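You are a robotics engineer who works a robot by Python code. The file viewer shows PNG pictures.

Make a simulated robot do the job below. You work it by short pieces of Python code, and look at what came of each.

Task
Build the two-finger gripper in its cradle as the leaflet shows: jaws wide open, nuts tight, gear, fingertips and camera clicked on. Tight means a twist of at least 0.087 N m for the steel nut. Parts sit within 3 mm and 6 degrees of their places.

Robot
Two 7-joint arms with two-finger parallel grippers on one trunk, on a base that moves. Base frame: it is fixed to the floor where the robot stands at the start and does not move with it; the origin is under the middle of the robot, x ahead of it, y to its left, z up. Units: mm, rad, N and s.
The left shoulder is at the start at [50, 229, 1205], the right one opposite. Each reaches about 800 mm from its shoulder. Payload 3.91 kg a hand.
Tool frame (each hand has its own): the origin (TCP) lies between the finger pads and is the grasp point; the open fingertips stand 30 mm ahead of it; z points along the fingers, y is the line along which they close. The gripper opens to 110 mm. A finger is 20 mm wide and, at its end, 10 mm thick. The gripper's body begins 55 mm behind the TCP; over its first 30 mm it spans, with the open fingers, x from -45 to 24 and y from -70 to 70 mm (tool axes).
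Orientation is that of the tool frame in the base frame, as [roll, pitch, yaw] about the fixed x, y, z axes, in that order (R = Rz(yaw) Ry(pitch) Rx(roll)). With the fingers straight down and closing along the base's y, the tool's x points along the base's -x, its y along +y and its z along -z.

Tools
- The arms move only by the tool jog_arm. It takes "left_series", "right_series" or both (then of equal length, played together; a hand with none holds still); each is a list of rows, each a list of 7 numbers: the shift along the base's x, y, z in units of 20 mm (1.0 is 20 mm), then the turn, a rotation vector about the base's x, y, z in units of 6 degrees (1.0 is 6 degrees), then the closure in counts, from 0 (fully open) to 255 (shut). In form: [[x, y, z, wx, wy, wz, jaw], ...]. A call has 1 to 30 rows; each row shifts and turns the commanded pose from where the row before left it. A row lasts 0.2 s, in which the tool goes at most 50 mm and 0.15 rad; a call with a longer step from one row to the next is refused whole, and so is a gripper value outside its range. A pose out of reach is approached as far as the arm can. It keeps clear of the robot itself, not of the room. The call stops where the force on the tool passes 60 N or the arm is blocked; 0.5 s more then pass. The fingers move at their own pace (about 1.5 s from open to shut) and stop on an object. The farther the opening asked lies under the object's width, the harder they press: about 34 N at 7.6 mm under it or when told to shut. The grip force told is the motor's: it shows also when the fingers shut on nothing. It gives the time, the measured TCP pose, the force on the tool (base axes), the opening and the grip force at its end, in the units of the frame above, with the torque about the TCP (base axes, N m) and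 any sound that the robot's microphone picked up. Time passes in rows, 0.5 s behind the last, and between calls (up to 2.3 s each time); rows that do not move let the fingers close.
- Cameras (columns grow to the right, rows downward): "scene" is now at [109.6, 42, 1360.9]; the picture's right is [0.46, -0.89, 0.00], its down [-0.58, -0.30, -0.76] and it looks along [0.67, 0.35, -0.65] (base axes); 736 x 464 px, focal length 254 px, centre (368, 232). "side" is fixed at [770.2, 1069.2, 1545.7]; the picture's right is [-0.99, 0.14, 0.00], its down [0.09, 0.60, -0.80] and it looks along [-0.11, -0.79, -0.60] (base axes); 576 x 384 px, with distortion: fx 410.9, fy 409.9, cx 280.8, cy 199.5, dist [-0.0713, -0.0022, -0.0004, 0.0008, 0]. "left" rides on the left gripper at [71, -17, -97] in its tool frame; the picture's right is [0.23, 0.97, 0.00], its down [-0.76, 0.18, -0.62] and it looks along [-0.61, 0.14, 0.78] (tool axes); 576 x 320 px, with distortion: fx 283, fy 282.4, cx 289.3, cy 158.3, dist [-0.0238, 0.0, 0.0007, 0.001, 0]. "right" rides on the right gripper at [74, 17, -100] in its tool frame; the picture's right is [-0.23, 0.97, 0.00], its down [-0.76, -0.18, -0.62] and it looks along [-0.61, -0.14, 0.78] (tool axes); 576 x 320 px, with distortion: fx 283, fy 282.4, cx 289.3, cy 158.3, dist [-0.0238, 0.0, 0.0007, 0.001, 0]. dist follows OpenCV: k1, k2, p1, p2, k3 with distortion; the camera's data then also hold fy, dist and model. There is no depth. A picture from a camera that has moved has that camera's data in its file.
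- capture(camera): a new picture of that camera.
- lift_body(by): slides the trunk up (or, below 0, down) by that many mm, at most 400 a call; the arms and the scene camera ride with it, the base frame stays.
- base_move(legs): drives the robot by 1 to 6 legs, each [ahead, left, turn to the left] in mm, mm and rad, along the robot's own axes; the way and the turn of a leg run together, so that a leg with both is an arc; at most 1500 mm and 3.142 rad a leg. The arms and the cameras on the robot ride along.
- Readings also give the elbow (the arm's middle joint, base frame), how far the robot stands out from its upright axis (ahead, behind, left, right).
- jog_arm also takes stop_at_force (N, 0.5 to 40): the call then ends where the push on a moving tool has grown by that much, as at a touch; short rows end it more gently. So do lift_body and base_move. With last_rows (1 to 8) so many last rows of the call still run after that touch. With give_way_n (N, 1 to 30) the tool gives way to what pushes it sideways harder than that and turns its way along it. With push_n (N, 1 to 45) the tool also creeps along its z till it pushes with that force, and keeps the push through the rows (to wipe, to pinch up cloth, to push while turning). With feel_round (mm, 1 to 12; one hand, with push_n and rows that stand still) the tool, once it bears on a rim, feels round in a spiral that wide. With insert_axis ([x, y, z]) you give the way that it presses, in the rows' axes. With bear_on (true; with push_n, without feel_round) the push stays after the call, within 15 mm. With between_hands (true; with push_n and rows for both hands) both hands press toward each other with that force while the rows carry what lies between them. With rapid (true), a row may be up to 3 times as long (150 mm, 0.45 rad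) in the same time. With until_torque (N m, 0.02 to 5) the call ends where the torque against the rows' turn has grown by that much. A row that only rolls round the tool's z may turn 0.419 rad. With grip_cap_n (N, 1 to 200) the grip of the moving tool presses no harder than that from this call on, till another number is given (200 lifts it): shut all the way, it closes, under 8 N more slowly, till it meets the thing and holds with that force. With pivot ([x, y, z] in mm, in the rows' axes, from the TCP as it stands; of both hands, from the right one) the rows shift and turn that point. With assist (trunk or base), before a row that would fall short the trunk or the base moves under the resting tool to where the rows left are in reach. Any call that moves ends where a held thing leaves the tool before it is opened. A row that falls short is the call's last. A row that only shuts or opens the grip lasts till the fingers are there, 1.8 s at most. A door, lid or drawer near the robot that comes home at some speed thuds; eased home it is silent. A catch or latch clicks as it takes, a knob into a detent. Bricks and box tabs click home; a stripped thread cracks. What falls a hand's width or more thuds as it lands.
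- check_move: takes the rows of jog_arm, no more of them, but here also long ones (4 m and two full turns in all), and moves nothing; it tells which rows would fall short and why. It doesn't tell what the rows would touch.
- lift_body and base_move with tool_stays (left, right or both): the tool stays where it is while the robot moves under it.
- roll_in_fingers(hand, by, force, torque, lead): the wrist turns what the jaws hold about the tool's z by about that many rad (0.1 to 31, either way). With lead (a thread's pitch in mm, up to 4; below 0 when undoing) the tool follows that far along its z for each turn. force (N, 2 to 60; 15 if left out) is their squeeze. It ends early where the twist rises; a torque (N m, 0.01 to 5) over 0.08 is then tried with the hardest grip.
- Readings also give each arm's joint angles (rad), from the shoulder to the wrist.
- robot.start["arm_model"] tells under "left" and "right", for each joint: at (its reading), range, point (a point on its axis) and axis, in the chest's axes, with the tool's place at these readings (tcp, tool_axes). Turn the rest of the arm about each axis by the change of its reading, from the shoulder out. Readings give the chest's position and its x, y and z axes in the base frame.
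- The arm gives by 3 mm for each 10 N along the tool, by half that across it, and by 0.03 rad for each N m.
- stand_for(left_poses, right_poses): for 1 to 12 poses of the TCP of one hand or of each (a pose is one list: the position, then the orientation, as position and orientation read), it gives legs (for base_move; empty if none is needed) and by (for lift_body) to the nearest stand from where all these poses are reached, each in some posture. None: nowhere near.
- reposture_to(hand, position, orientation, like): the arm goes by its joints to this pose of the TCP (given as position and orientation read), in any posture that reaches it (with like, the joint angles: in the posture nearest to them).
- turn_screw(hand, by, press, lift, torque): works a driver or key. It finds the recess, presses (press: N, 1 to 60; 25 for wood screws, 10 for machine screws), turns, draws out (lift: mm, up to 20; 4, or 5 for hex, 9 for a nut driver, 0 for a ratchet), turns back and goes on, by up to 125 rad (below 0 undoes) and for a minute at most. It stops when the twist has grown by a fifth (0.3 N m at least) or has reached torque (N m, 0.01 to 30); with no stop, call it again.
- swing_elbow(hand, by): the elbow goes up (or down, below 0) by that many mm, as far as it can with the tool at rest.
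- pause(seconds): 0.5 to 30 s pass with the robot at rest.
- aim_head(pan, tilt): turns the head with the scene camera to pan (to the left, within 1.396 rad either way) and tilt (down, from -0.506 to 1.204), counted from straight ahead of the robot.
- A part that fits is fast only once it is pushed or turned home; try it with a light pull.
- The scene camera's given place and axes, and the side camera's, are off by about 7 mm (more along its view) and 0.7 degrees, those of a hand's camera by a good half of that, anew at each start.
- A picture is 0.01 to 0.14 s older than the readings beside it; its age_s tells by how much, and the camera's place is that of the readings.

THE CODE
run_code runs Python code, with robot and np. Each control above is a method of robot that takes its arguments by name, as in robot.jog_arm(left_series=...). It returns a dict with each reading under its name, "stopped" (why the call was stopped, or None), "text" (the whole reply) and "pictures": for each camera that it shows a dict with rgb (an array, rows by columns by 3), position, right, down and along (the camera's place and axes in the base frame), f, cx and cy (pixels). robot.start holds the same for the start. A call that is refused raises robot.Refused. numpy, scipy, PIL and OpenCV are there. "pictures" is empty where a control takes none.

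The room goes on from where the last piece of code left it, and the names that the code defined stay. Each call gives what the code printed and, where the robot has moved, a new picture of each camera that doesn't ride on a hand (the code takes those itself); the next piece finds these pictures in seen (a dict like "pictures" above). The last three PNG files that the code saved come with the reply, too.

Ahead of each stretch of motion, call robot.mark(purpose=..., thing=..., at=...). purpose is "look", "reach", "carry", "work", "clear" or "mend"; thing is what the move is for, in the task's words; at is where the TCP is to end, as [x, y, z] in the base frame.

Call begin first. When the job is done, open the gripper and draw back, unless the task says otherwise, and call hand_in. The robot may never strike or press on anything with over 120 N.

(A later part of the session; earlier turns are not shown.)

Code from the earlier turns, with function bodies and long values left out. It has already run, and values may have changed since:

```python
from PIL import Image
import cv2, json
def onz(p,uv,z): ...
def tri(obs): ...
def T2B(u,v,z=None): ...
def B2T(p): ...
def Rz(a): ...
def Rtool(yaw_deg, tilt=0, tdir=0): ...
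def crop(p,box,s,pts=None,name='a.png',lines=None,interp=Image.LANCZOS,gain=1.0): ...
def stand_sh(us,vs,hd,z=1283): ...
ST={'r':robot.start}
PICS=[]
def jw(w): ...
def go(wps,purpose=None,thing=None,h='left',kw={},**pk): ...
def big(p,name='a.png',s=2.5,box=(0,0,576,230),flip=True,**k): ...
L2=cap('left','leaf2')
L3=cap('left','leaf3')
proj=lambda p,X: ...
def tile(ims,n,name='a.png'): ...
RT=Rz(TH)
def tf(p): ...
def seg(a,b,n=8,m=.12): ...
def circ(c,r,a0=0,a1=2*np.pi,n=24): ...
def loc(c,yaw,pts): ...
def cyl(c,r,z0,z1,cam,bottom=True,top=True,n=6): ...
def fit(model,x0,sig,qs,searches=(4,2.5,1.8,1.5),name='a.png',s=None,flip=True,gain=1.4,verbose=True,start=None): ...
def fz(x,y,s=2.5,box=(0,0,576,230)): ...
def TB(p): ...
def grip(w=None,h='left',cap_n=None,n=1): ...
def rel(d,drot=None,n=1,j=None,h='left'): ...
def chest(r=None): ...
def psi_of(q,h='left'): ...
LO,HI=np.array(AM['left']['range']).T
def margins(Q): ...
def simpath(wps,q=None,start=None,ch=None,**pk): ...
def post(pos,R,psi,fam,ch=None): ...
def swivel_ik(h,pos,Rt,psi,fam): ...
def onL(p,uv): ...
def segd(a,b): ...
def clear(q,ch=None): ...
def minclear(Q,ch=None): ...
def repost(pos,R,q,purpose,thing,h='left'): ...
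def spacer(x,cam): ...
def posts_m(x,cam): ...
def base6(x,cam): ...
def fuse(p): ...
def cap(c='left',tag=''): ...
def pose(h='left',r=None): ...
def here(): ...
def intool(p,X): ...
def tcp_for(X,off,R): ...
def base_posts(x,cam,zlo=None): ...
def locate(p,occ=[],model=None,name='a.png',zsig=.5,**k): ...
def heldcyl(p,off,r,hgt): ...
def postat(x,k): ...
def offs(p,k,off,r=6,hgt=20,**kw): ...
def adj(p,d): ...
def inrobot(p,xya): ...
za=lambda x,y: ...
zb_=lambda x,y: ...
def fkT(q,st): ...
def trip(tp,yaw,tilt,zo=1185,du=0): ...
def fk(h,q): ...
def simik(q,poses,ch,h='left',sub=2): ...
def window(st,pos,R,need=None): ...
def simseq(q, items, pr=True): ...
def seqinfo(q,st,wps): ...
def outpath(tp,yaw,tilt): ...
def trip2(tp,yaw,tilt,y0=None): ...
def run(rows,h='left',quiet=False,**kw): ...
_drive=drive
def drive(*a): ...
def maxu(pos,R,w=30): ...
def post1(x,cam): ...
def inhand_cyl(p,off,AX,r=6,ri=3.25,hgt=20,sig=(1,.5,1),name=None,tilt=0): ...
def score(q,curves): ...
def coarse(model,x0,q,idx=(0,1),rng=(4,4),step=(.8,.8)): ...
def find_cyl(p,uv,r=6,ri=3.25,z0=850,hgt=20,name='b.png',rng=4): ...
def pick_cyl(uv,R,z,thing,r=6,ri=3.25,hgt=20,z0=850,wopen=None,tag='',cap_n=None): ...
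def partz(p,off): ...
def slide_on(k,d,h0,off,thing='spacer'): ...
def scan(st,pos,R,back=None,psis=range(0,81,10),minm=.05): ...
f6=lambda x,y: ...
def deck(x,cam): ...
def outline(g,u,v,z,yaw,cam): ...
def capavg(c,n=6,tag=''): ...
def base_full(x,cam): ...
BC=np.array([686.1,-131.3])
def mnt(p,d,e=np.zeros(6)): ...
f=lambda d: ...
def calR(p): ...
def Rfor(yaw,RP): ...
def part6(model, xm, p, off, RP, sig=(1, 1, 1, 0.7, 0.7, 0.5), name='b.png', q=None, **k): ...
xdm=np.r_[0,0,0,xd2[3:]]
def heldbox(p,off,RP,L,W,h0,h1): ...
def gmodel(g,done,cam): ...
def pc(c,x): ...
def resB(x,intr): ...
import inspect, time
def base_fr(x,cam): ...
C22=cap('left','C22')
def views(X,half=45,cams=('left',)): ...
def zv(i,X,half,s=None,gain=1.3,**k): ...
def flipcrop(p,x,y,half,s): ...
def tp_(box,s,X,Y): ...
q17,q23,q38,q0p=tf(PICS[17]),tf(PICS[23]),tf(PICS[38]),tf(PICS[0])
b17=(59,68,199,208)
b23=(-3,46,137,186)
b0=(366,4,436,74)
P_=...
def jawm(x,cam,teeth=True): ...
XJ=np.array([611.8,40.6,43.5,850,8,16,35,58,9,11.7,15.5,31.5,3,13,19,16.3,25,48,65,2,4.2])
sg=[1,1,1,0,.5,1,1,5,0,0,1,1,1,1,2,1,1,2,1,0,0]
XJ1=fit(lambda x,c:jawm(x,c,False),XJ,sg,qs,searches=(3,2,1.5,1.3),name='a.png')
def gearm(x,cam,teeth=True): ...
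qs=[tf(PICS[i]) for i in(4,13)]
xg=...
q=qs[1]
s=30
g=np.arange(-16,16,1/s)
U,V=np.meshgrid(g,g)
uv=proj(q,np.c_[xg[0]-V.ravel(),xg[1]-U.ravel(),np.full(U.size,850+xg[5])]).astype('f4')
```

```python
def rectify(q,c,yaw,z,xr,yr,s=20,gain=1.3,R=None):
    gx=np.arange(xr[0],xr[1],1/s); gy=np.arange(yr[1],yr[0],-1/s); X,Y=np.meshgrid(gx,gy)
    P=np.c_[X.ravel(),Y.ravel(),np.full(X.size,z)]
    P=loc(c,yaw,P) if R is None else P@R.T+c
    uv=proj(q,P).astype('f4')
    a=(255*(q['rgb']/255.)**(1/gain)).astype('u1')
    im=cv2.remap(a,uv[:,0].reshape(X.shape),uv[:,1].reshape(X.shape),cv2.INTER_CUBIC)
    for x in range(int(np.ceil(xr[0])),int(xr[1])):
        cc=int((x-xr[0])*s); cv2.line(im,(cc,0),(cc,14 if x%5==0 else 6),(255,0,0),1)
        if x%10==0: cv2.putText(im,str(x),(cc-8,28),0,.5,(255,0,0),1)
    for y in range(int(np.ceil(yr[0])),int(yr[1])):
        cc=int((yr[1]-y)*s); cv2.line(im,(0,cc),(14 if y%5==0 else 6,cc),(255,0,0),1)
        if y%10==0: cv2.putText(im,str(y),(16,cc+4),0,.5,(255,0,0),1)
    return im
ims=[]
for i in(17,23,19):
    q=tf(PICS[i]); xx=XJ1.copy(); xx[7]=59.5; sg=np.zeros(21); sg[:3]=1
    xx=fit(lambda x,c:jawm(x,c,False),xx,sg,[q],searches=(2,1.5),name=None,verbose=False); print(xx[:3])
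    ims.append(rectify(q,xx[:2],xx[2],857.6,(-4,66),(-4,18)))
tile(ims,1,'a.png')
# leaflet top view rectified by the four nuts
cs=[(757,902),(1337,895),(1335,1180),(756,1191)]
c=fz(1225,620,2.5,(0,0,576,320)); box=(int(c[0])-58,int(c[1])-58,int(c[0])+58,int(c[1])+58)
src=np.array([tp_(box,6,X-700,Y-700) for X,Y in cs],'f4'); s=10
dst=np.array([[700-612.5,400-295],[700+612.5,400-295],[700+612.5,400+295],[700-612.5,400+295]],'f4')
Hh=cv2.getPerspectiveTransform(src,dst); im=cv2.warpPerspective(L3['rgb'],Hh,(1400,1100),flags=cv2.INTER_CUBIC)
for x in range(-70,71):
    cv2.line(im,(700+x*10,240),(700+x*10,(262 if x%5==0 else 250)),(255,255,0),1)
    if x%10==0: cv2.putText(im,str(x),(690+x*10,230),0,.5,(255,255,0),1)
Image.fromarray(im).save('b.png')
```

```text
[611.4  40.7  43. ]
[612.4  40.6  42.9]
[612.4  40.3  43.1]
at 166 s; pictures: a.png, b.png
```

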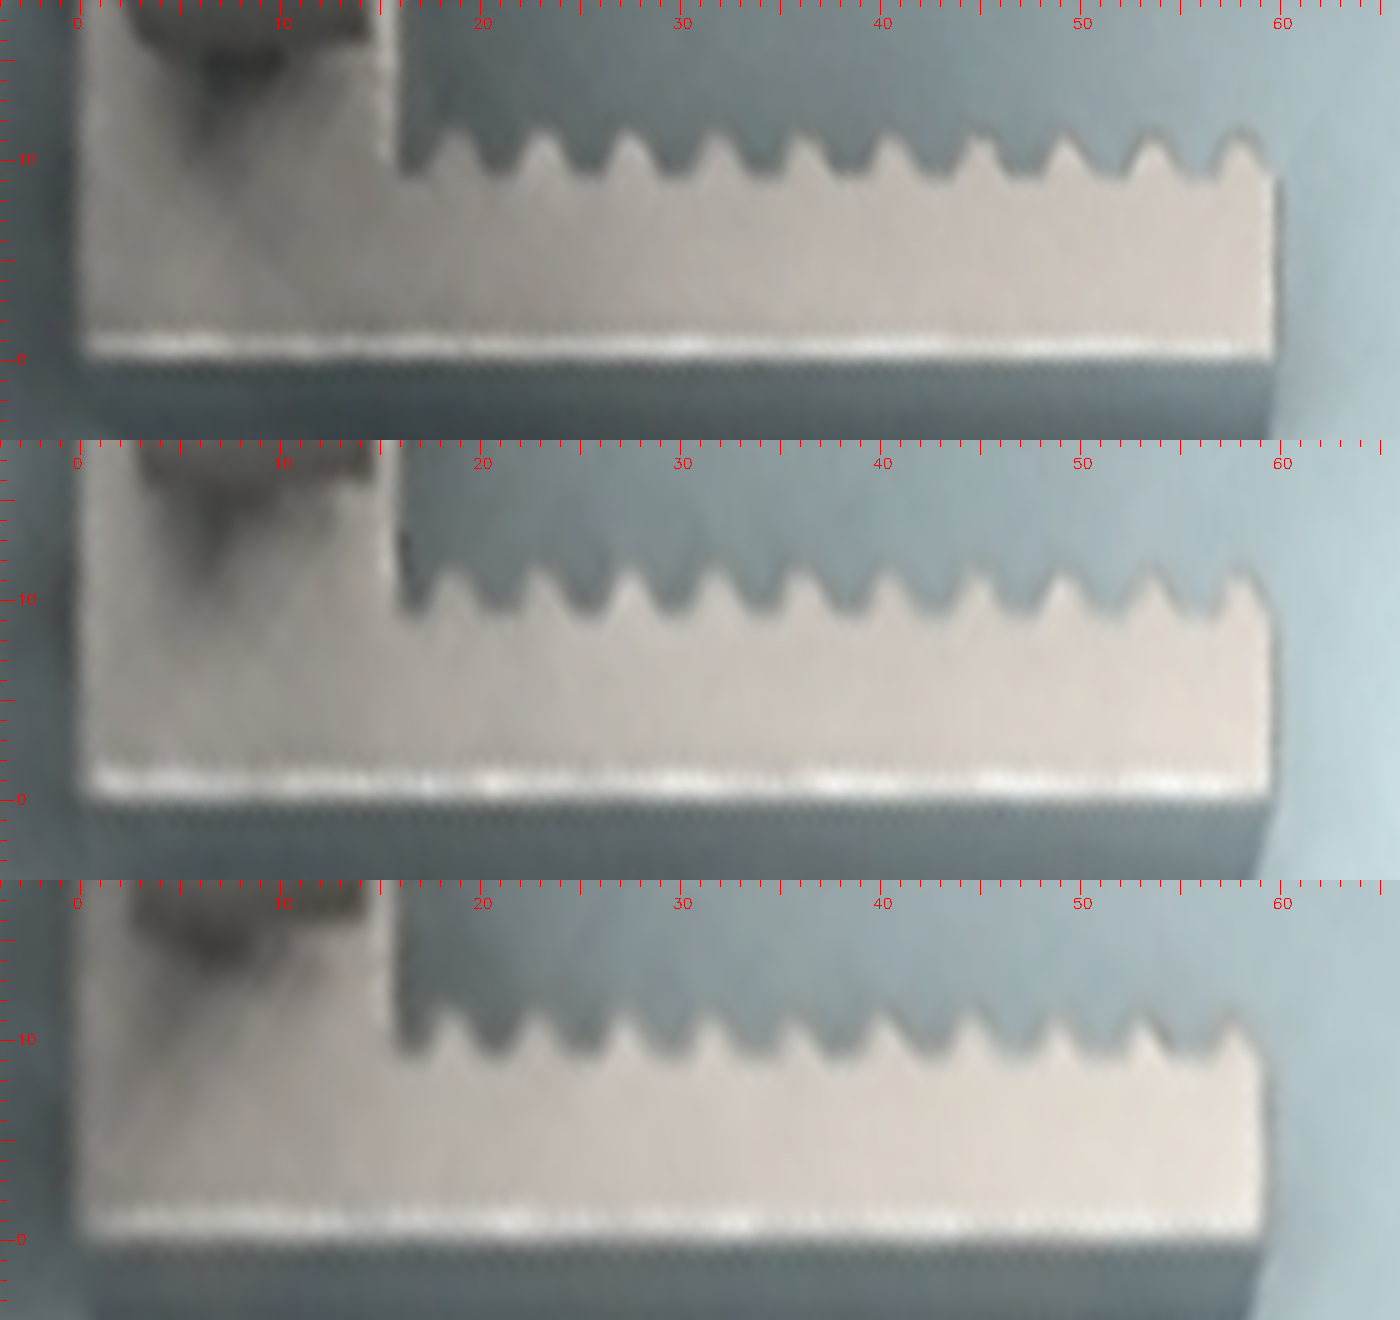

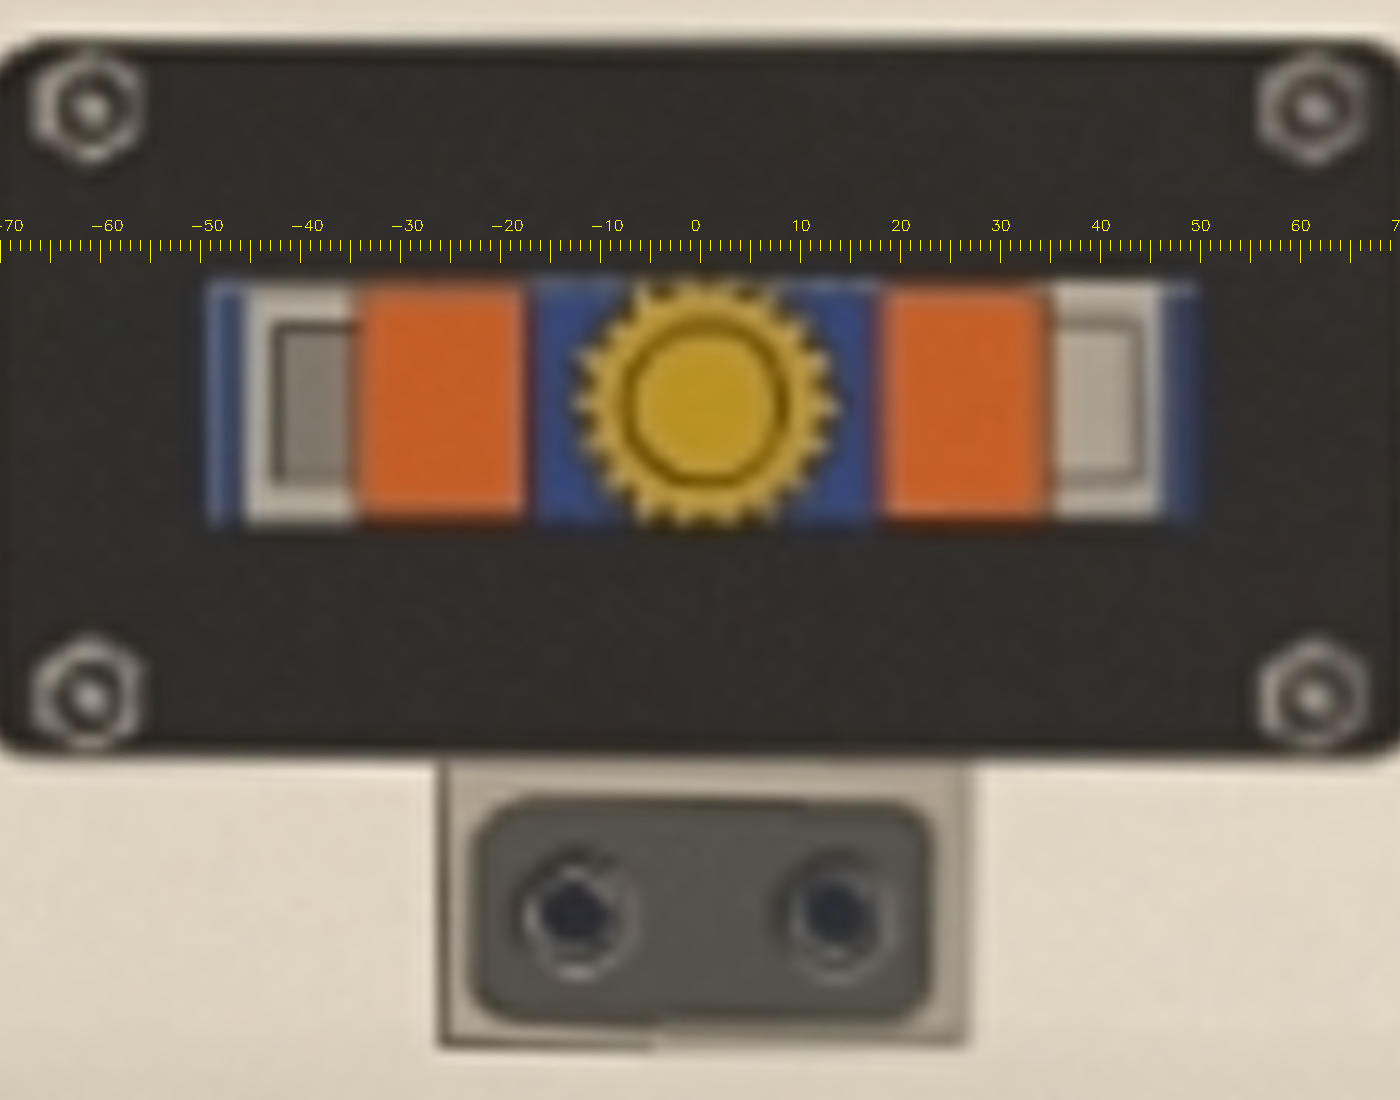

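```python
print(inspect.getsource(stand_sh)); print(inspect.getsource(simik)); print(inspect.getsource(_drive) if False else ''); print(LO,HI)
qnow=np.array(ST['r']['left_joint angles']); 
def W(u,v,z,yaw,tilt=0): return (T2B(u,v,z),Rtool(yaw,tilt,yaw))
def yawpath(a,b,n=None):
    # a,b: (u,v,z,yaw,tilt); split so that each part turns under 100 deg
    a=np.array(list(a)+[0]*(5-len(a)),float); b=np.array(list(b)+[0]*(5-len(b)),float); n=n or max(1,int(np.ceil(abs(b[3]-a[3])/100)))
    return [W(*(a+(b-a)*(k+1)/n)) for k in range(n)]
def legs(pts):
    out=[W(*pts[0])]
    for a,b in zip(pts[:-1],pts[1:]): out+=yawpath(a,b)
    return out
t0=time.time()
qup,inf=seqinfo(qnow,chest(),[W(685,-131,1010,90)]); print(inf,time.time()-t0)
for us,vs,hd in[(390,120,-90),(390,120,-70),(390,120,-50),(400,150,-60),(360,100,-60),(420,100,-60)]:
    st=stand_sh(us,vs,hd,1262); print(us,vs,hd,B2T(st[0]).round())
    q=qup
    for nm,pts in[('gear',[(735,346,960,100),(735,346,888,100)]),('place',[(735,346,990,100),(686,-131,990,90),(686,-131,945,90)]),
      ('red1',[(686,-131,990,90),(567,283,960,90),(567,283,882,90)]),('pl',[(567,283,990,90),(686,-75,990,90),(686,-75,940,90)])]:
        q,inf=seqinfo(q,st,legs(pts)); print('   ',nm,inf)
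```

```text
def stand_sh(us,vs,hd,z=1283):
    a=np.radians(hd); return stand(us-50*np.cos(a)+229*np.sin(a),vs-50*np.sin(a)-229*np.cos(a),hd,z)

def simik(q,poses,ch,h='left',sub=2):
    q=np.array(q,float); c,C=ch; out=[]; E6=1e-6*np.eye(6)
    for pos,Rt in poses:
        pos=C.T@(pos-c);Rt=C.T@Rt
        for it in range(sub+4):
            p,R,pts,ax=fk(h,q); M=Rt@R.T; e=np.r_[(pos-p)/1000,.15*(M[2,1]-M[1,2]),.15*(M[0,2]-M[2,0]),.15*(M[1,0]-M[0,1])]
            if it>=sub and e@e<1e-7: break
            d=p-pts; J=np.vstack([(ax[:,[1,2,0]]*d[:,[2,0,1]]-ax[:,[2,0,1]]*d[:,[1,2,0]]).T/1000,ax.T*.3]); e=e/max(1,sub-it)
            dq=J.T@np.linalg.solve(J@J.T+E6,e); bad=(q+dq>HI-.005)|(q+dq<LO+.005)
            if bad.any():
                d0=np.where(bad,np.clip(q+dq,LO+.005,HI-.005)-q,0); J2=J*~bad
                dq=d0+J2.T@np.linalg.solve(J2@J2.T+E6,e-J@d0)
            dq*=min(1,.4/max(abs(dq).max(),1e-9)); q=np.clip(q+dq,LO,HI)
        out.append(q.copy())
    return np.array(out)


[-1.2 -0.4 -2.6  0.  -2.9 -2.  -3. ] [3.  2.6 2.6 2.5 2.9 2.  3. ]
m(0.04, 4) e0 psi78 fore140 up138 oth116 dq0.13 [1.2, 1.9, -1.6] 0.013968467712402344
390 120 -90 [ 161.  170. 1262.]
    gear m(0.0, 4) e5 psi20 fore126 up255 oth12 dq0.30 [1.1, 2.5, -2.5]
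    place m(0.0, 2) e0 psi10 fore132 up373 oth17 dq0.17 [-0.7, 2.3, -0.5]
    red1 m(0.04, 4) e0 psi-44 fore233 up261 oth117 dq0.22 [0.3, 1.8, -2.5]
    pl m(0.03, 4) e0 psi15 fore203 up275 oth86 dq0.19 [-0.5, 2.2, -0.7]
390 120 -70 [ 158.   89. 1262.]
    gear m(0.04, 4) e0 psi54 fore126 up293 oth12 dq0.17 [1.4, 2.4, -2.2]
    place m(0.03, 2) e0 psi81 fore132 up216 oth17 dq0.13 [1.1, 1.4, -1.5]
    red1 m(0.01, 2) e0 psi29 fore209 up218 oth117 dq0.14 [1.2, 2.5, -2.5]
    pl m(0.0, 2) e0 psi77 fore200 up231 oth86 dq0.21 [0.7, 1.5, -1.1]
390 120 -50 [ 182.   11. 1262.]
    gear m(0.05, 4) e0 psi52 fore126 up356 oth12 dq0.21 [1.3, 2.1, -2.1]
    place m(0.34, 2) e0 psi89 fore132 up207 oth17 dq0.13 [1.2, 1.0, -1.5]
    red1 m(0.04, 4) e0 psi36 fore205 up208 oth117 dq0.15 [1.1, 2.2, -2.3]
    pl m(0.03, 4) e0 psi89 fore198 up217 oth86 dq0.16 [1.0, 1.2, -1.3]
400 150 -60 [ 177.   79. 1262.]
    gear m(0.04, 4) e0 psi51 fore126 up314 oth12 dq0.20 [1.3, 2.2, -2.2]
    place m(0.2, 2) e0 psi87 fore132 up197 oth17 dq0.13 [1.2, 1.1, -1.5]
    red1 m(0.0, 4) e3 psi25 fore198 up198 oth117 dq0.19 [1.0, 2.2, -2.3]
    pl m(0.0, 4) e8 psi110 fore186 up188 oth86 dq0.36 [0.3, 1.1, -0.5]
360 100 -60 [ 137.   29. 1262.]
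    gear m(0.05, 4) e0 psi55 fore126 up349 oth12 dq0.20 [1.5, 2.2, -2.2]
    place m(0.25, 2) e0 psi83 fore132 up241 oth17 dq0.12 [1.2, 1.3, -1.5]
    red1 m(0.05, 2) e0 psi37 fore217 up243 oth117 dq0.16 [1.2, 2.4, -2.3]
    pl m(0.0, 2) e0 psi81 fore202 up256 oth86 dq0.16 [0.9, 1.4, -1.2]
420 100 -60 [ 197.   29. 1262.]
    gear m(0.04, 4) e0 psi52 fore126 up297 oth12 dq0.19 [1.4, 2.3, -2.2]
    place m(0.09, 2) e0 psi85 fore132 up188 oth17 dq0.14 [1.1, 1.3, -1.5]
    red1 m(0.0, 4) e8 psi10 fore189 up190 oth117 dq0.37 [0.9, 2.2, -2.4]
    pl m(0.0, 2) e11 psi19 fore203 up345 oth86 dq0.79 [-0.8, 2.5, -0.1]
at 166 s; pictures: none, as the robot has not moved
```

```python
qup,inf=seqinfo(qnow,chest(),[W(686,-131,972,90)]); print(inf)
def evalseq(q,st,seq,pr=False):
    worst=9; out=[]
    for nm,pts in seq:
        Q,e=simpath(legs(pts),q=q,start=fkT(q,st),ch=st,vmax=40); m=margins(Q); q=Q[-1]
        s=m[0]-(e>2)*1; worst=min(worst,s)
        if pr:
            mc=minclear(Q,st); print(f"   {nm}: m{m} e{round(e)} psi{round(psi_of(q))} fore{mc['fore']} up{mc['upper']} wr{mc['wrist']} body{mc['body']} cam{mc['cam']} tips{mc['tips']} dq{np.abs(np.diff(Q,axis=0)).max():.2f} {q.round(1).tolist()}")
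        elif worst<0: break
    return worst,q
def seqN(Yg=90,Yr=90):
    return [('gear',[(690,200,975,Yg),(735,346,940,Yg),(735,346,888,Yg)]),('place',[(720,346,950,Yg),(686,-60,990,90),(686,-131,975,90),(686,-131,945,90)]),
      ('red1',[(686,-131,980,90),(640,100,975,Yr),(567,283,930,Yr),(567,283,882,Yr)]),('pl',[(570,283,940,Yr),(640,100,975,90),(686,-75,975,90),(686,-75,940,90)]),
      ('red2',[(686,-75,975,90),(800,-100,975,90),(905,-70,930,90,20),(912,-48,882,90,20)]),('pr',[(905,-70,930,90,20),(686,-188,975,90,20),(686,-188,940,90,20)])]
resN=[]
for us in(280,310,340,370):
    for vs in(0,40,80,120):
        for hd in(-80,-65,-50,-35):
            st=stand_sh(us,vs,hd,1262); w,_=evalseq(qup,st,seqN()); resN.append((w,us,vs,hd))
resN.sort(reverse=True); print(resN[:14])
w,us,vs,hd=resN[0]; st=stand_sh(us,vs,hd,1262); print(B2T(st[0])); evalseq(qup,st,seqN(),True)
```

```text
m(0.09, 4) e0 psi73 fore140 up139 oth116 dq0.06 [1.2, 1.8, -1.7]
[(np.float64(0.1), 370, 80, -35), (np.float64(0.1), 370, 80, -50), (np.float64(0.1), 370, 40, -35), (np.float64(0.1), 370, 40, -50), (np.float64(0.1), 370, 0, -35), (np.float64(0.09), 370, 0, -50), (np.float64(0.05), 370, 80, -65), (np.float64(0.0), 370, 80, -80), (np.float64(0.0), 370, 40, -65), (np.float64(0.0), 370, 0, -65), (np.float64(-0.62), 280, 0, -35), (np.float64(-0.75), 340, 0, -35), (np.float64(-0.75), 340, 0, -50), (np.float64(-0.75), 340, 0, -65)]
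[ 197.7  -78.9 1262. ]
   gear: m(0.1, 4) e0 psi51 fore126 up403 wr72 body16 cam68 tips11 dq0.20 [1.2, 1.8, -1.9, 1.4, -1.3, 0.8, -1.4]
   place: m(0.42, 4) e0 psi91 fore135 up229 wr81 body25 cam77 tips19 dq0.14 [1.2, 0.9, -1.5, 1.8, -1.8, 1.4, -0.0]
   red1: m(0.2, 4) e0 psi41 fore213 up230 wr177 body115 cam185 tips117 dq0.13 [1.0, 2.1, -2.1, 2.1, -1.9, 0.6, -0.8]
   pl: m(0.2, 4) e0 psi88 fore202 up248 wr151 body86 cam181 tips98 dq0.14 [1.2, 1.1, -1.5, 1.9, -1.9, 1.4, -0.1]
   red2: m(0.26, 4) e0 psi85 fore60 up218 wr52 body7 cam135 tips55 dq0.28 [1.2, 0.4, -1.6, 0.3, -1.8, 1.4, -1.0]
   pr: m(0.23, 6) e0 psi93 fore64 up217 wr52 body12 cam137 tips60 dq0.21 [1.3, 0.5, -1.6, 1.5, -1.8, 1.7, 0.0]
at 166 s; pictures: none, as the robot has not moved
```

```python
qs_=tf(dict(seen['side'],cam='side'))
print('desk foot',onz(qs_,np.array([500,243.]),0),'desk corners',onz(qs_,np.array([523,137.]),740),onz(qs_,np.array([470,95.]),740))
print([l for l in ST['r']['text'].split('\n') if 'stands' in l or 'robot x' in l])
JF=loc(XJ1[:2],XJ1[2],[20,23.5,0])[:2]; print(JF)
def seqN(Yg=74,Yr=90,jy=(223,90,-105)):
    return [('gear',[(690,200,975,Yg),(730,346,930,Yg),(735,346,888,Yg)]),('place',[(720,346,950,Yg),(686,-60,990,90),(686,-131,975,90),(686,-131,945,90)]),
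      ('red1',[(686,-131,980,90),(640,100,975,Yr),(567,283,930,Yr),(567,283,882,Yr)]),('pl',[(570,283,940,Yr),(640,100,975,90),(686,-75,975,90),(686,-75,940,90)]),
      ('red2',[(686,-75,975,90),(800,-100,975,90),(905,-70,930,90,15),(912,-48,882,90,15)]),('pr',[(905,-70,930,90,15),(686,-188,975,90,15),(686,-188,940,90,15)]),
      ('jaw',[(686,-188,980,90,15),(611,71,980,jy[0]),(611,71,930,jy[0])]),('pj',[(611,71,1020,jy[0]),(686,jy[2],1020,jy[1]),(686,jy[2],987,jy[1])])]
for jy in[(223,90,-105),(-137,-90,-158),(223,270,-158),(43,-90,-105),(43,90,-158),(133,0,-105),(133,180,-158),(-47,0,-158)]:
    resN=[]
    for us in(365,380,395):
        for vs in(20,50,80):
            for hd in(-60,-50,-40,-25):
                st=stand_sh(us,vs,hd,1262); w,_=evalseq(qup,st,seqN(jy=jy)); resN.append((float(w),us,vs,hd))
    resN.sort(reverse=True); print(jy,resN[:5])
```

```text
desk foot [-730.5 -209.4    0. ] desk corners [-490.7 -155.6  740. ] [-580.1 -580.5  740. ]
['robot x, y, heading: [280.6, 159.3, -1.347]', 'stands out: [502.0, 295.0, 601.0, 379.0]']
[611.   71.1]
(223, 90, -105) [(0.1, 365, 80, -25), (0.1, 365, 80, -40), (0.1, 365, 80, -50), (0.1, 365, 50, -25), (0.1, 365, 50, -40)]
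(-137, -90, -158) [(-1.0, 395, 80, -25), (-1.0, 395, 80, -40), (-1.0, 395, 80, -50), (-1.0, 395, 80, -60), (-1.0, 395, 50, -25)]
(223, 270, -158) [(0.04, 365, 20, -50), (0.03, 380, 20, -25), (0.02, 365, 50, -25), (0.02, 365, 50, -40), (0.02, 365, 50, -50)]
(43, -90, -105) [(-0.99, 395, 20, -60), (-0.99, 380, 20, -60), (-0.99, 365, 20, -60), (-1.0, 395, 80, -25), (-1.0, 395, 80, -40)]
(43, 90, -158) [(0.1, 365, 80, -25), (0.1, 365, 80, -40), (0.1, 365, 80, -50), (0.1, 365, 50, -25), (0.1, 365, 50, -40)]
(133, 0, -105) [(0.1, 365, 80, -25), (0.1, 365, 80, -40), (0.1, 365, 80, -50), (0.1, 365, 50, -25), (0.1, 365, 50, -40)]
(133, 180, -158) [(0.1, 365, 80, -25), (0.1, 365, 80, -40), (0.1, 365, 80, -50), (0.1, 365, 50, -25), (0.1, 365, 50, -40)]
(-47, 0, -158) [(0.1, 365, 80, -25), (0.1, 365, 80, -40), (0.1, 365, 80, -50), (0.1, 365, 50, -25), (0.1, 365, 50, -40)]
at 166 s; pictures: none, as the robot has not moved
```

```python
stN=stand_sh(365,55,-50,1262); print(B2T(stN[0])); evalseq(qup,stN,seqN(),True)
go([W(685,-131,974,90)],'clear','deck',vmax=20)
C23=cap('left','C23'); big(C23,'a.png',2.5,(0,0,576,320))
xd_now=xdm.copy(); xd_now[:3]=[*BC,0]; xd_now[3:6]+=902-850
def deck4(x,cam):
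    y=xdm.copy(); y[:3]=x[0],x[1],x[3]; y[3:6]+=x[2]-850; return deck(y,cam)
q=tf(C23); xD=fit(deck4,[*BC,902,0],[2,2,1,.5],[q],name='b.png')
xs_=fit(lambda x,c:cyl(x[:2],x[2],903,x[3],c,bottom=False,n=6),[xD[0],xD[1],2.8,914.5],[1,1,.3,1],[q,tf(C22)],searches=(1.5,1.2),name='c.png')
```

```text
[ 157.4  -53.9 1262. ]
   gear: m(0.09, 4) e0 psi49 fore126 up362 wr72 body8 cam86 tips12 dq0.24 [1.4, 2.0, -2.2, 1.3, -1.2, 0.8, -1.8]
   place: m(0.4, 2) e0 psi85 fore135 up245 wr81 body17 cam95 tips19 dq0.17 [1.1, 1.2, -1.5, 1.9, -1.8, 1.3, -0.0]
   red1: m(0.19, 2) e0 psi33 fore218 up247 wr177 body115 cam185 tips117 dq0.13 [1.1, 2.3, -2.3, 2.0, -1.8, 0.5, -1.0]
   pl: m(0.17, 2) e0 psi81 fore203 up269 wr151 body86 cam181 tips98 dq0.15 [1.1, 1.4, -1.4, 2.0, -1.8, 1.2, -0.1]
   red2: m(0.47, 4) e0 psi83 fore45 up217 wr43 body0 cam128 tips57 dq0.25 [1.1, 0.8, -1.4, 0.5, -1.8, 1.4, -1.0]
   pr: m(0.32, 6) e0 psi91 fore51 up218 wr44 body5 cam129 tips62 dq0.19 [1.2, 0.9, -1.5, 1.6, -1.8, 1.6, -0.0]
   jaw: m(0.15, 4) e0 psi59 fore215 up222 wr188 body135 cam130 tips144 dq0.12 [0.9, 1.9, -1.7, 2.3, -1.9, 0.9, 2.1]
   pj: m(0.1, 4) e0 psi88 fore228 up260 wr185 body117 cam158 tips135 dq0.12 [1.0, 1.4, -1.3, 2.0, -1.8, 1.4, -0.1]
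t=166.9 stop=None T=[ 685.8 -132.3  975. ] F=[0.3, 0.4, -0.3] M=[-0.02, -0.04, 0.03] w=87.8 g=0.0 q=[1.171, 1.808, -1.66, 2.426, -1.881, 1.19, 0.667] elbT=[ 843.5   93.6 1279.3] chest=[279.9, 161.3, 1261.8]
  >> left joints allow a turn about the tool's z of: [3.665, -2.269]
  >> stops so far: 1
   read-cmd [0.82, -1.25, 1.0]
   err [0.76, -1.34, 1.0] [0.01, 0.21, -0.13]
fit [686.43, -130.87, 902.4, -0.16] 
  sd [0.11, 0.33, 0.43, 0.12] med px 0.23
fit [686.11, -131.45, 2.77, 914.63] 
  sd [0.17, 0.52, 0.11, 0.96] med px 0.26
at 167 s; pictures: scene, side, a.png, b.png, c.png
```

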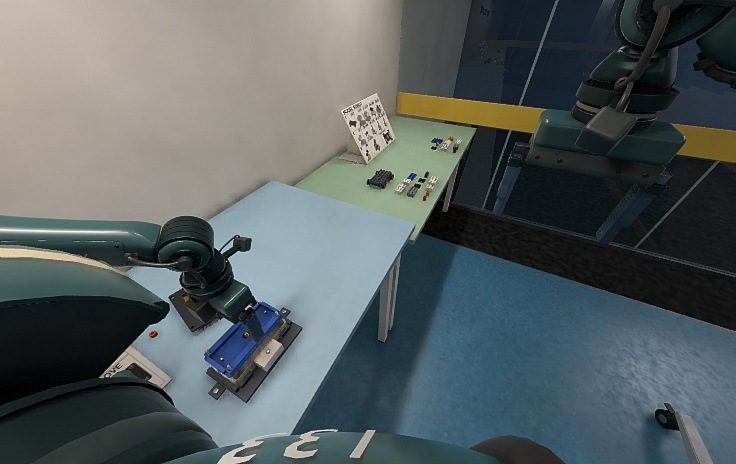

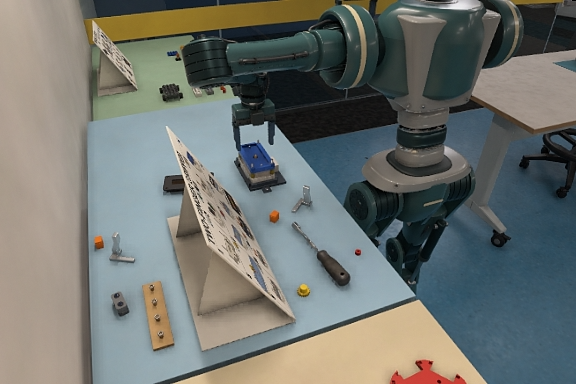

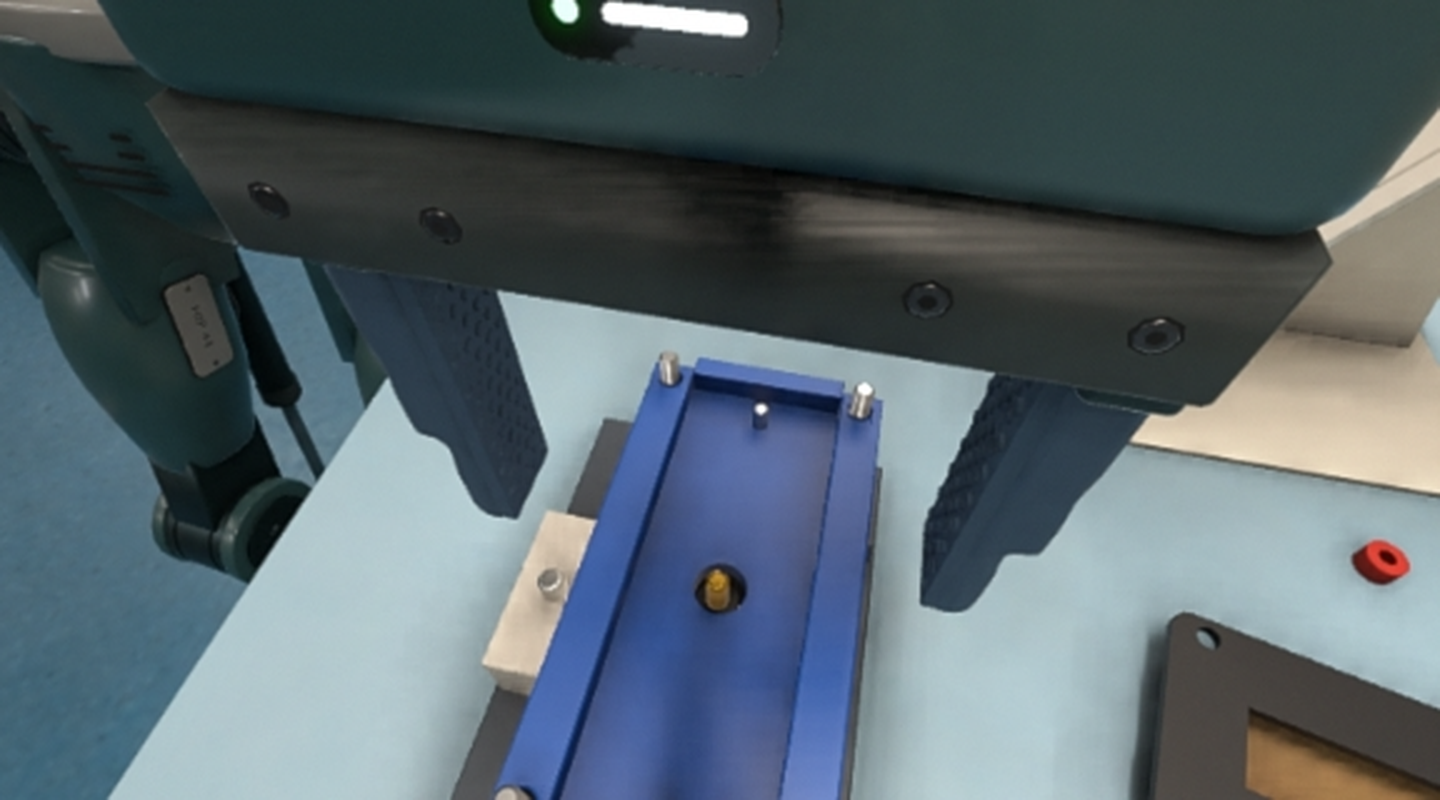

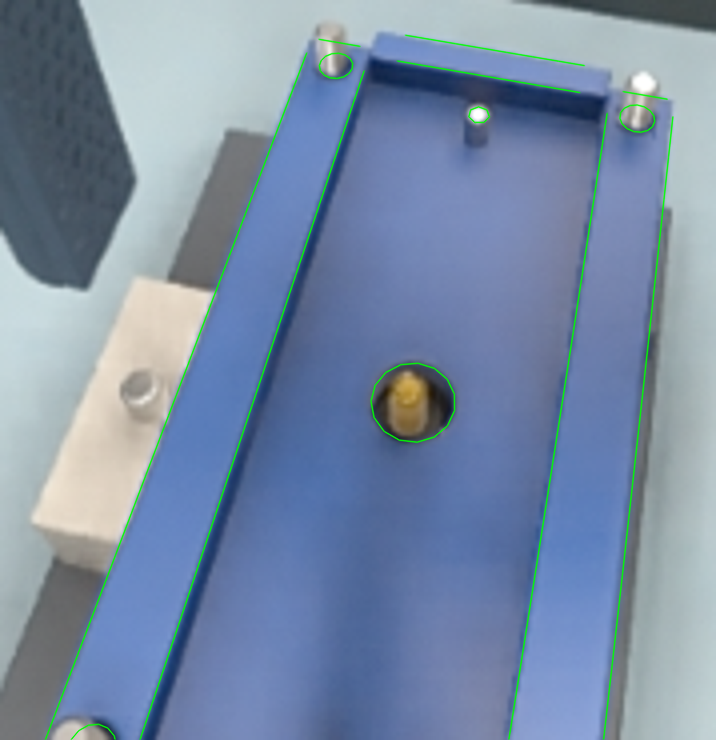

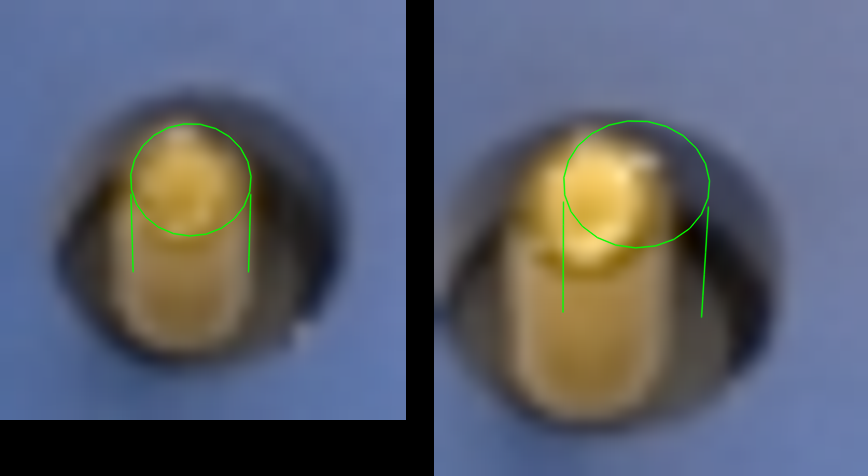

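```python
def shaftm(x,cam): return cyl(x[:2],2.95,x[2]-9,x[2]-1.2,cam,bottom=False,top=False,n=6)+[circ([x[0],x[1],x[2]-1.2],2.95,n=20)]
for p in(C22,C23):
    q=tf(p); xD_=fit(deck4,[*BC,902.3,0],[2,2,.3,.5],[q],name=None,verbose=False)
    xs_=fit(shaftm,[xD_[0],xD_[1],914.5],[1,1,0],[q],searches=(2,1.5,1.2),name=None,verbose=False); print(xD_,xs_[:2]-xD_[:2])
drive(157.4,-53.9,-50,'reach','gear')
print(B2T(chest()[0]))
q=np.array(ST['r']['left_joint angles']); print(evalseq(q,chest(),seqN()[:2],True))
```

```text
[ 685.2 -131.5  902.3   -0.1] [-0.5 -0.7]
[ 686.4 -130.8  902.3   -0.2] [-0.6 -0.4]
base T [162.1 -50.1] -49.86 None
t=169.3 stop=None T=[600.3  20.  974.5] F=[0.1, -0.2, 0.2] M=[-0.03, -0.02, -0.01] w=87.8 g=0.0 q=[1.171, 1.81, -1.662, 2.426, -1.883, 1.189, 0.667] elbT=[ 569.   295.  1281.6] chest=[172.3, -11.7, 1262.0]
  >> stops so far: 1
[ 165.3  -49.9 1262. ]
   gear: m(0.1, 4) e0 psi49 fore126 up356 wr72 body8 cam86 tips12 dq0.23 [1.4, 2.0, -2.2, 1.4, -1.3, 0.8, -1.8]
   place: m(0.38, 2) e0 psi86 fore135 up237 wr81 body17 cam95 tips19 dq0.17 [1.1, 1.2, -1.5, 1.9, -1.8, 1.3, -0.0]
(np.float64(0.1), array([ 1.1,  1.2, -1.5,  1.9, -1.8,  1.3, -0. ]))
at 169 s; pictures: scene, side
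```

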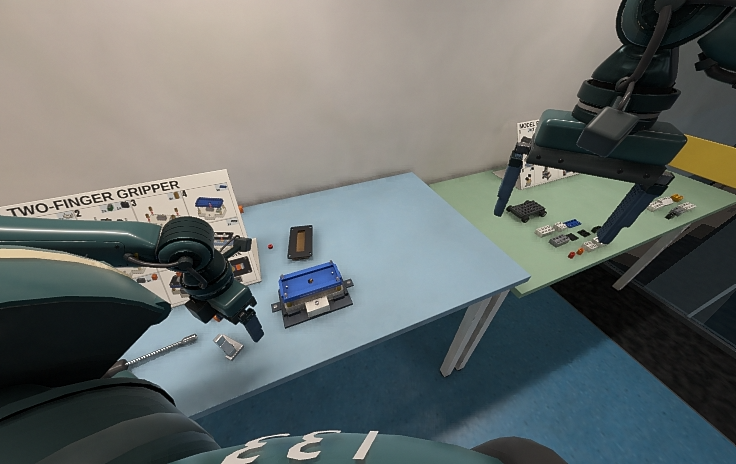

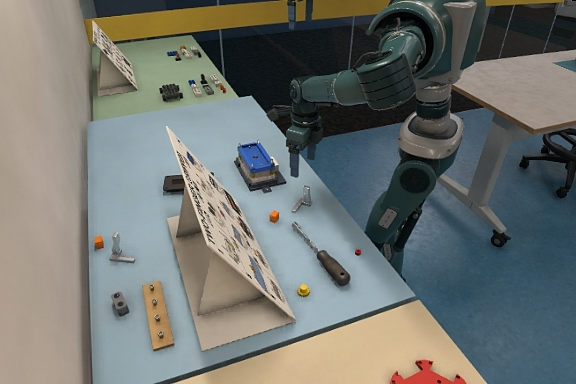

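```python
N0=cap('left','N0'); big(N0,'c.png',2.5,(0,0,576,320))
Rg=Rtool(94)
go([(T2B(680,200,972),Rtool(105),jw(50)),(T2B(728,338,945),Rg,jw(30)),(T2B(735.6,345.6,912),Rg,jw(30))],'reach','gear',vmax=40,blend=25)
GP=cap('left','gear_hover'); big(GP,'a.png',2.5)
XG=np.array([735.6,345.6,850,7.62,18.3,6.6,10.8,13.6,10.3]); PH0=10.3; NT=18
q=tf(GP); x=coarse(gearm,XG,q,rng=(3,3),step=(.6,.6)); xg=fit(gearm,x,[2,2,0,.2,.5,.5,.3,.3,4],[q],searches=(1.5,1.2,1.0),name='b.png')
```

```text
t=172.1 stop=None T=[735.5 344.4 911.1] F=[-0.1, -0.1, 0.2] M=[-0.02, -0.01, 0.0] w=30.1 g=0.0 q=[1.316, 2.075, -2.075, 1.412, -1.281, 0.888, -1.431] elbT=[ 499.3  340.9 1285.7] chest=[171.9, -12.6, 1261.0]
  >> left joints allow a turn about the tool's z of: [1.571, -5.76]
  >> stops so far: 1
   read-cmd [-0.05, -1.22, -0.9]
   err [-0.05, -1.22, -0.9] [0.19, 0.15, 0.16]
fit [736.12, 345.95, 850.0, 7.91, 18.1, 6.95, 11.55, 14.18, 9.83] 
  sd [0.14, 0.41, 0.0, 0.12, 0.72, 0.91, 0.29, 0.37, 0.37] med px 0.15
at 172 s; pictures: scene, side, c.png, a.png, b.png
```

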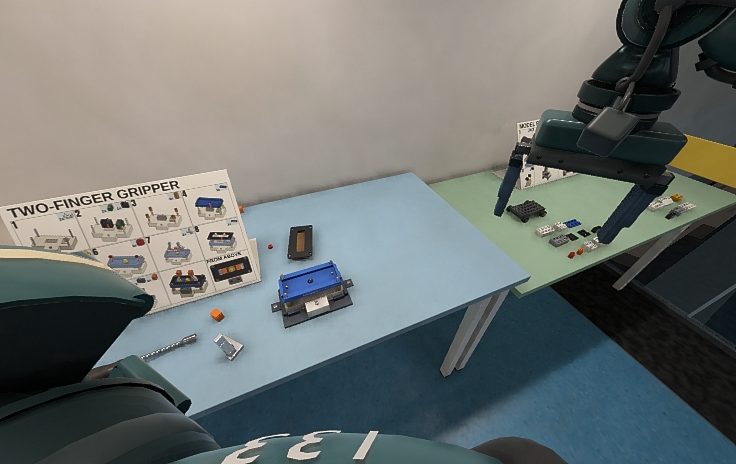

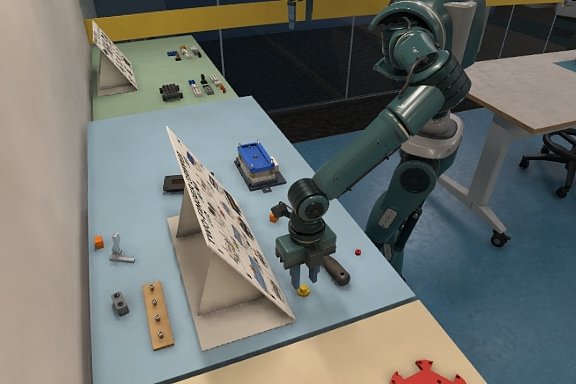

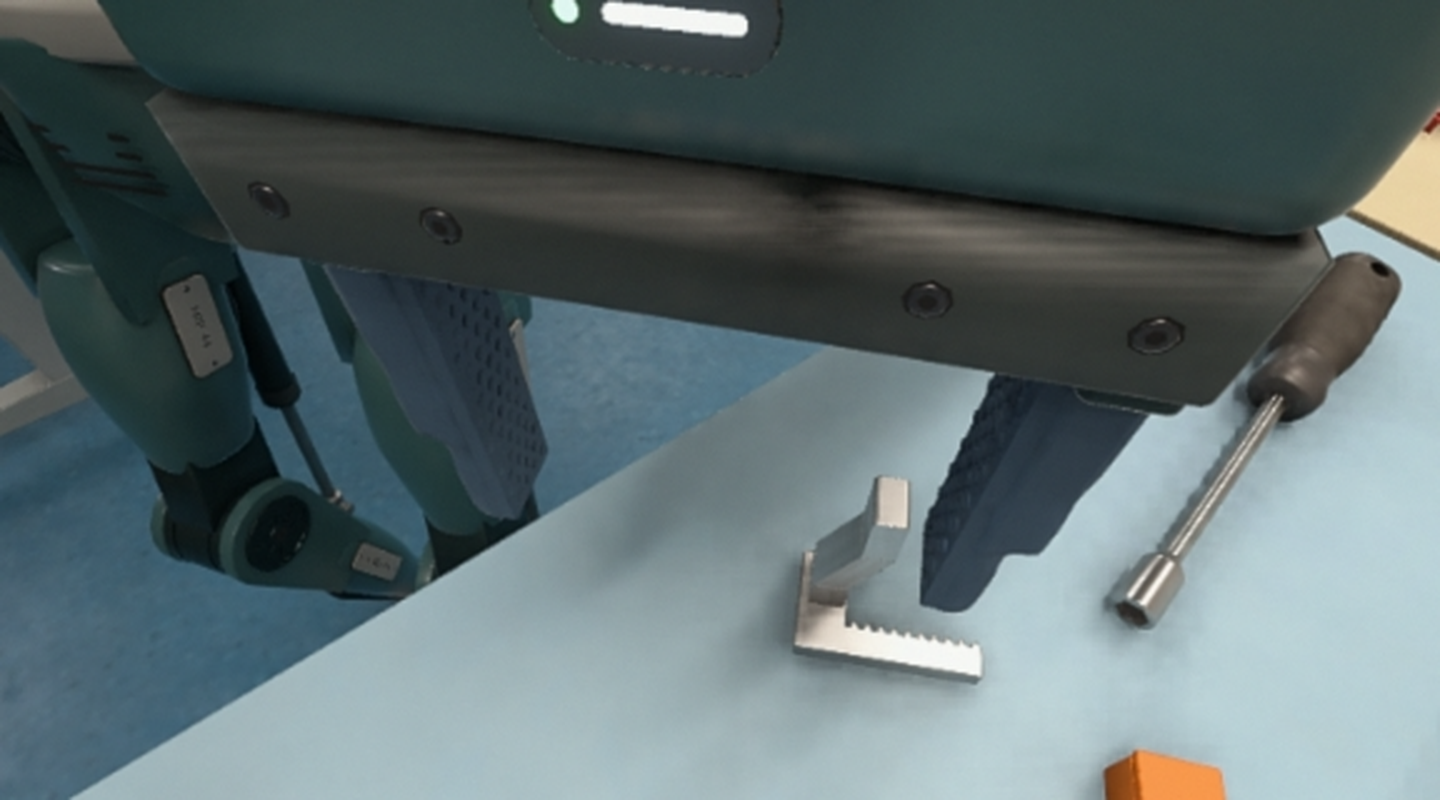

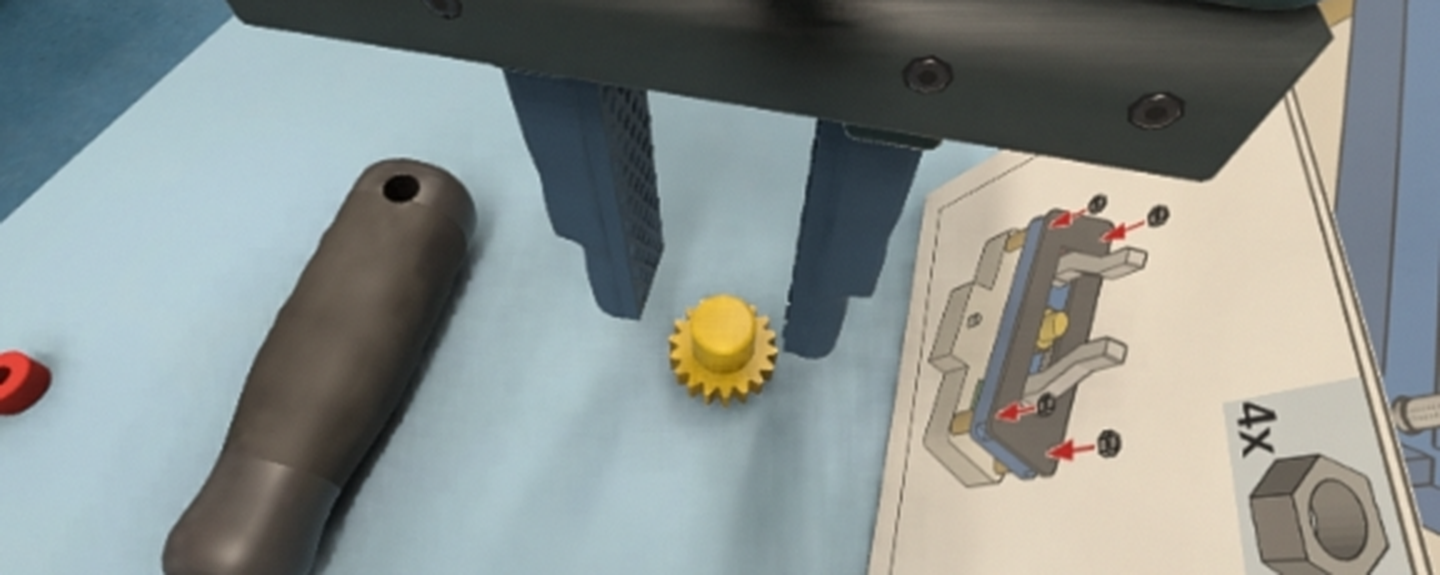

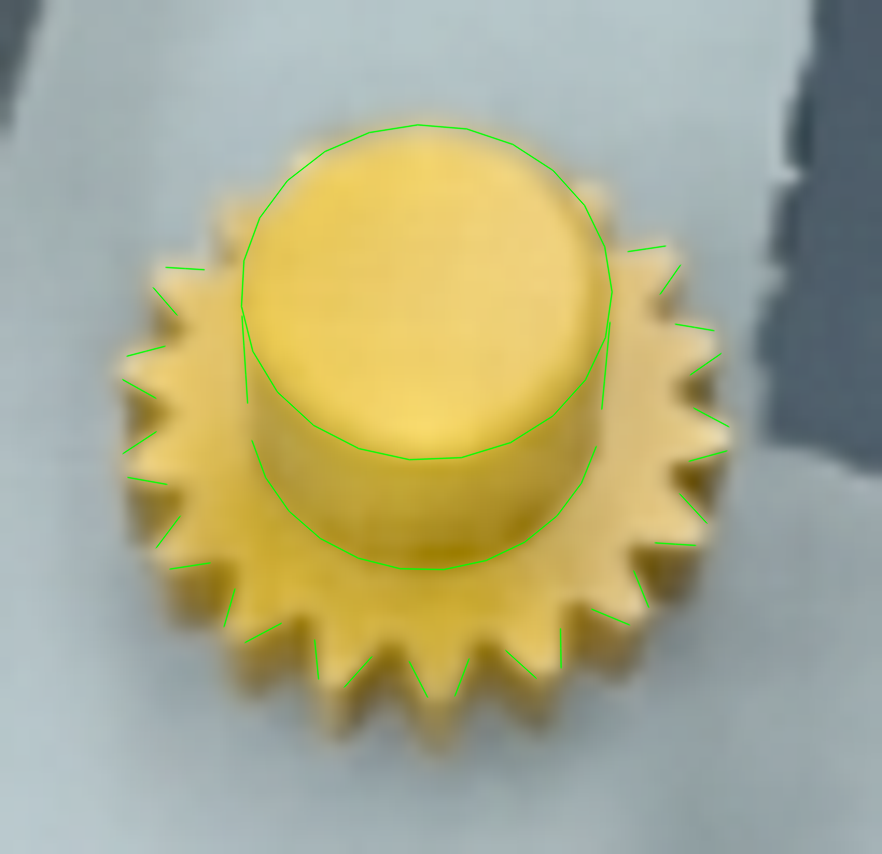

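```python
XG=xg.copy(); XG[3:8]=[7.85,18.2,6.9,11.4,14.0]
go([(T2B(736.1,345.9,888.5),Rg,jw(24))],'reach','gear',vmax=14)
p=cap('left','gear_pre'); q=tf(p); sgG=[2,2,0,0,0,0,0,0,4]
x=fit(gearm,XG,sgG,[q],searches=(2,1.2,1.0),name=None); o=intool(p,(x[0],x[1],850)); print(o)
if abs(o[1])>1.2: run(rel(RT.T@Rg[:,1]*o[1],j=jw(22)),quiet=True)
grip()
p=cap('left','gear_held'); q=tf(p); x=coarse(gearm,x,q,rng=(1.5,1.5),step=(.5,.5)); x=fit(gearm,x,sgG,[q],searches=(1.5,1.2,1.0),name='b.png'); off=intool(p,(x[0],x[1],850)); print(off)
RP=p['tool'][1].T@RT; XGm=x.copy(); XGm[:2]=0; PH0=XGm[8]
```

```text
t=173.1 stop=None T=[734.4 347.  888.2] F=[0.3, 1.0, -0.4] M=[-0.01, 0.02, -0.02] w=24.2 g=0.1 q=[1.386, 2.046, -2.18, 1.365, -1.257, 0.843, -1.461] elbT=[ 507.7  337.3 1273.1] chest=[171.8, -12.6, 1261.0]
  >> left joints allow a turn about the tool's z of: [1.571, -5.76]
  >> stops so far: 1
   read-cmd [-1.88, 0.84, -1.26]
   err [-1.7, 1.1, -0.3] [-0.43, -0.17, 0.11]
fit [736.09, 346.29, 850.0, 7.85, 18.2, 6.9, 11.4, 14.0, 9.82] 
  sd [0.11, 0.1, 0.0, 0.0, 0.0, 0.0, 0.0, 0.0, 0.54] med px 0.19
[ 1.3 -1.9 38.6]
t=174.4 stop=None T=[736.8 344.8 889. ] F=[0.4, 0.2, 0.3] M=[0.01, -0.02, 0.01] w=14.3 g=33.9 q=[1.386, 2.039, -2.18, 1.36, -1.253, 0.845, -1.461] elbT=[ 505.4  339.1 1272.8] chest=[171.9, -12.7, 1260.8]
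  >> left joints allow a turn about the tool's z of: [1.571, -5.76]
  >> stops so far: 1
   read-cmd [-1.43, -1.48, -0.46]
fit [736.36, 345.15, 850.0, 7.85, 18.2, 6.9, 11.4, 14.0, 10.29] 
  sd [0.42, 0.16, 0.0, 0.0, 0.0, 0.0, 0.0, 0.0, 1.89] med px 0.13
[-0.5  0.  39.1]
at 174 s; pictures: scene, side, b.png
```

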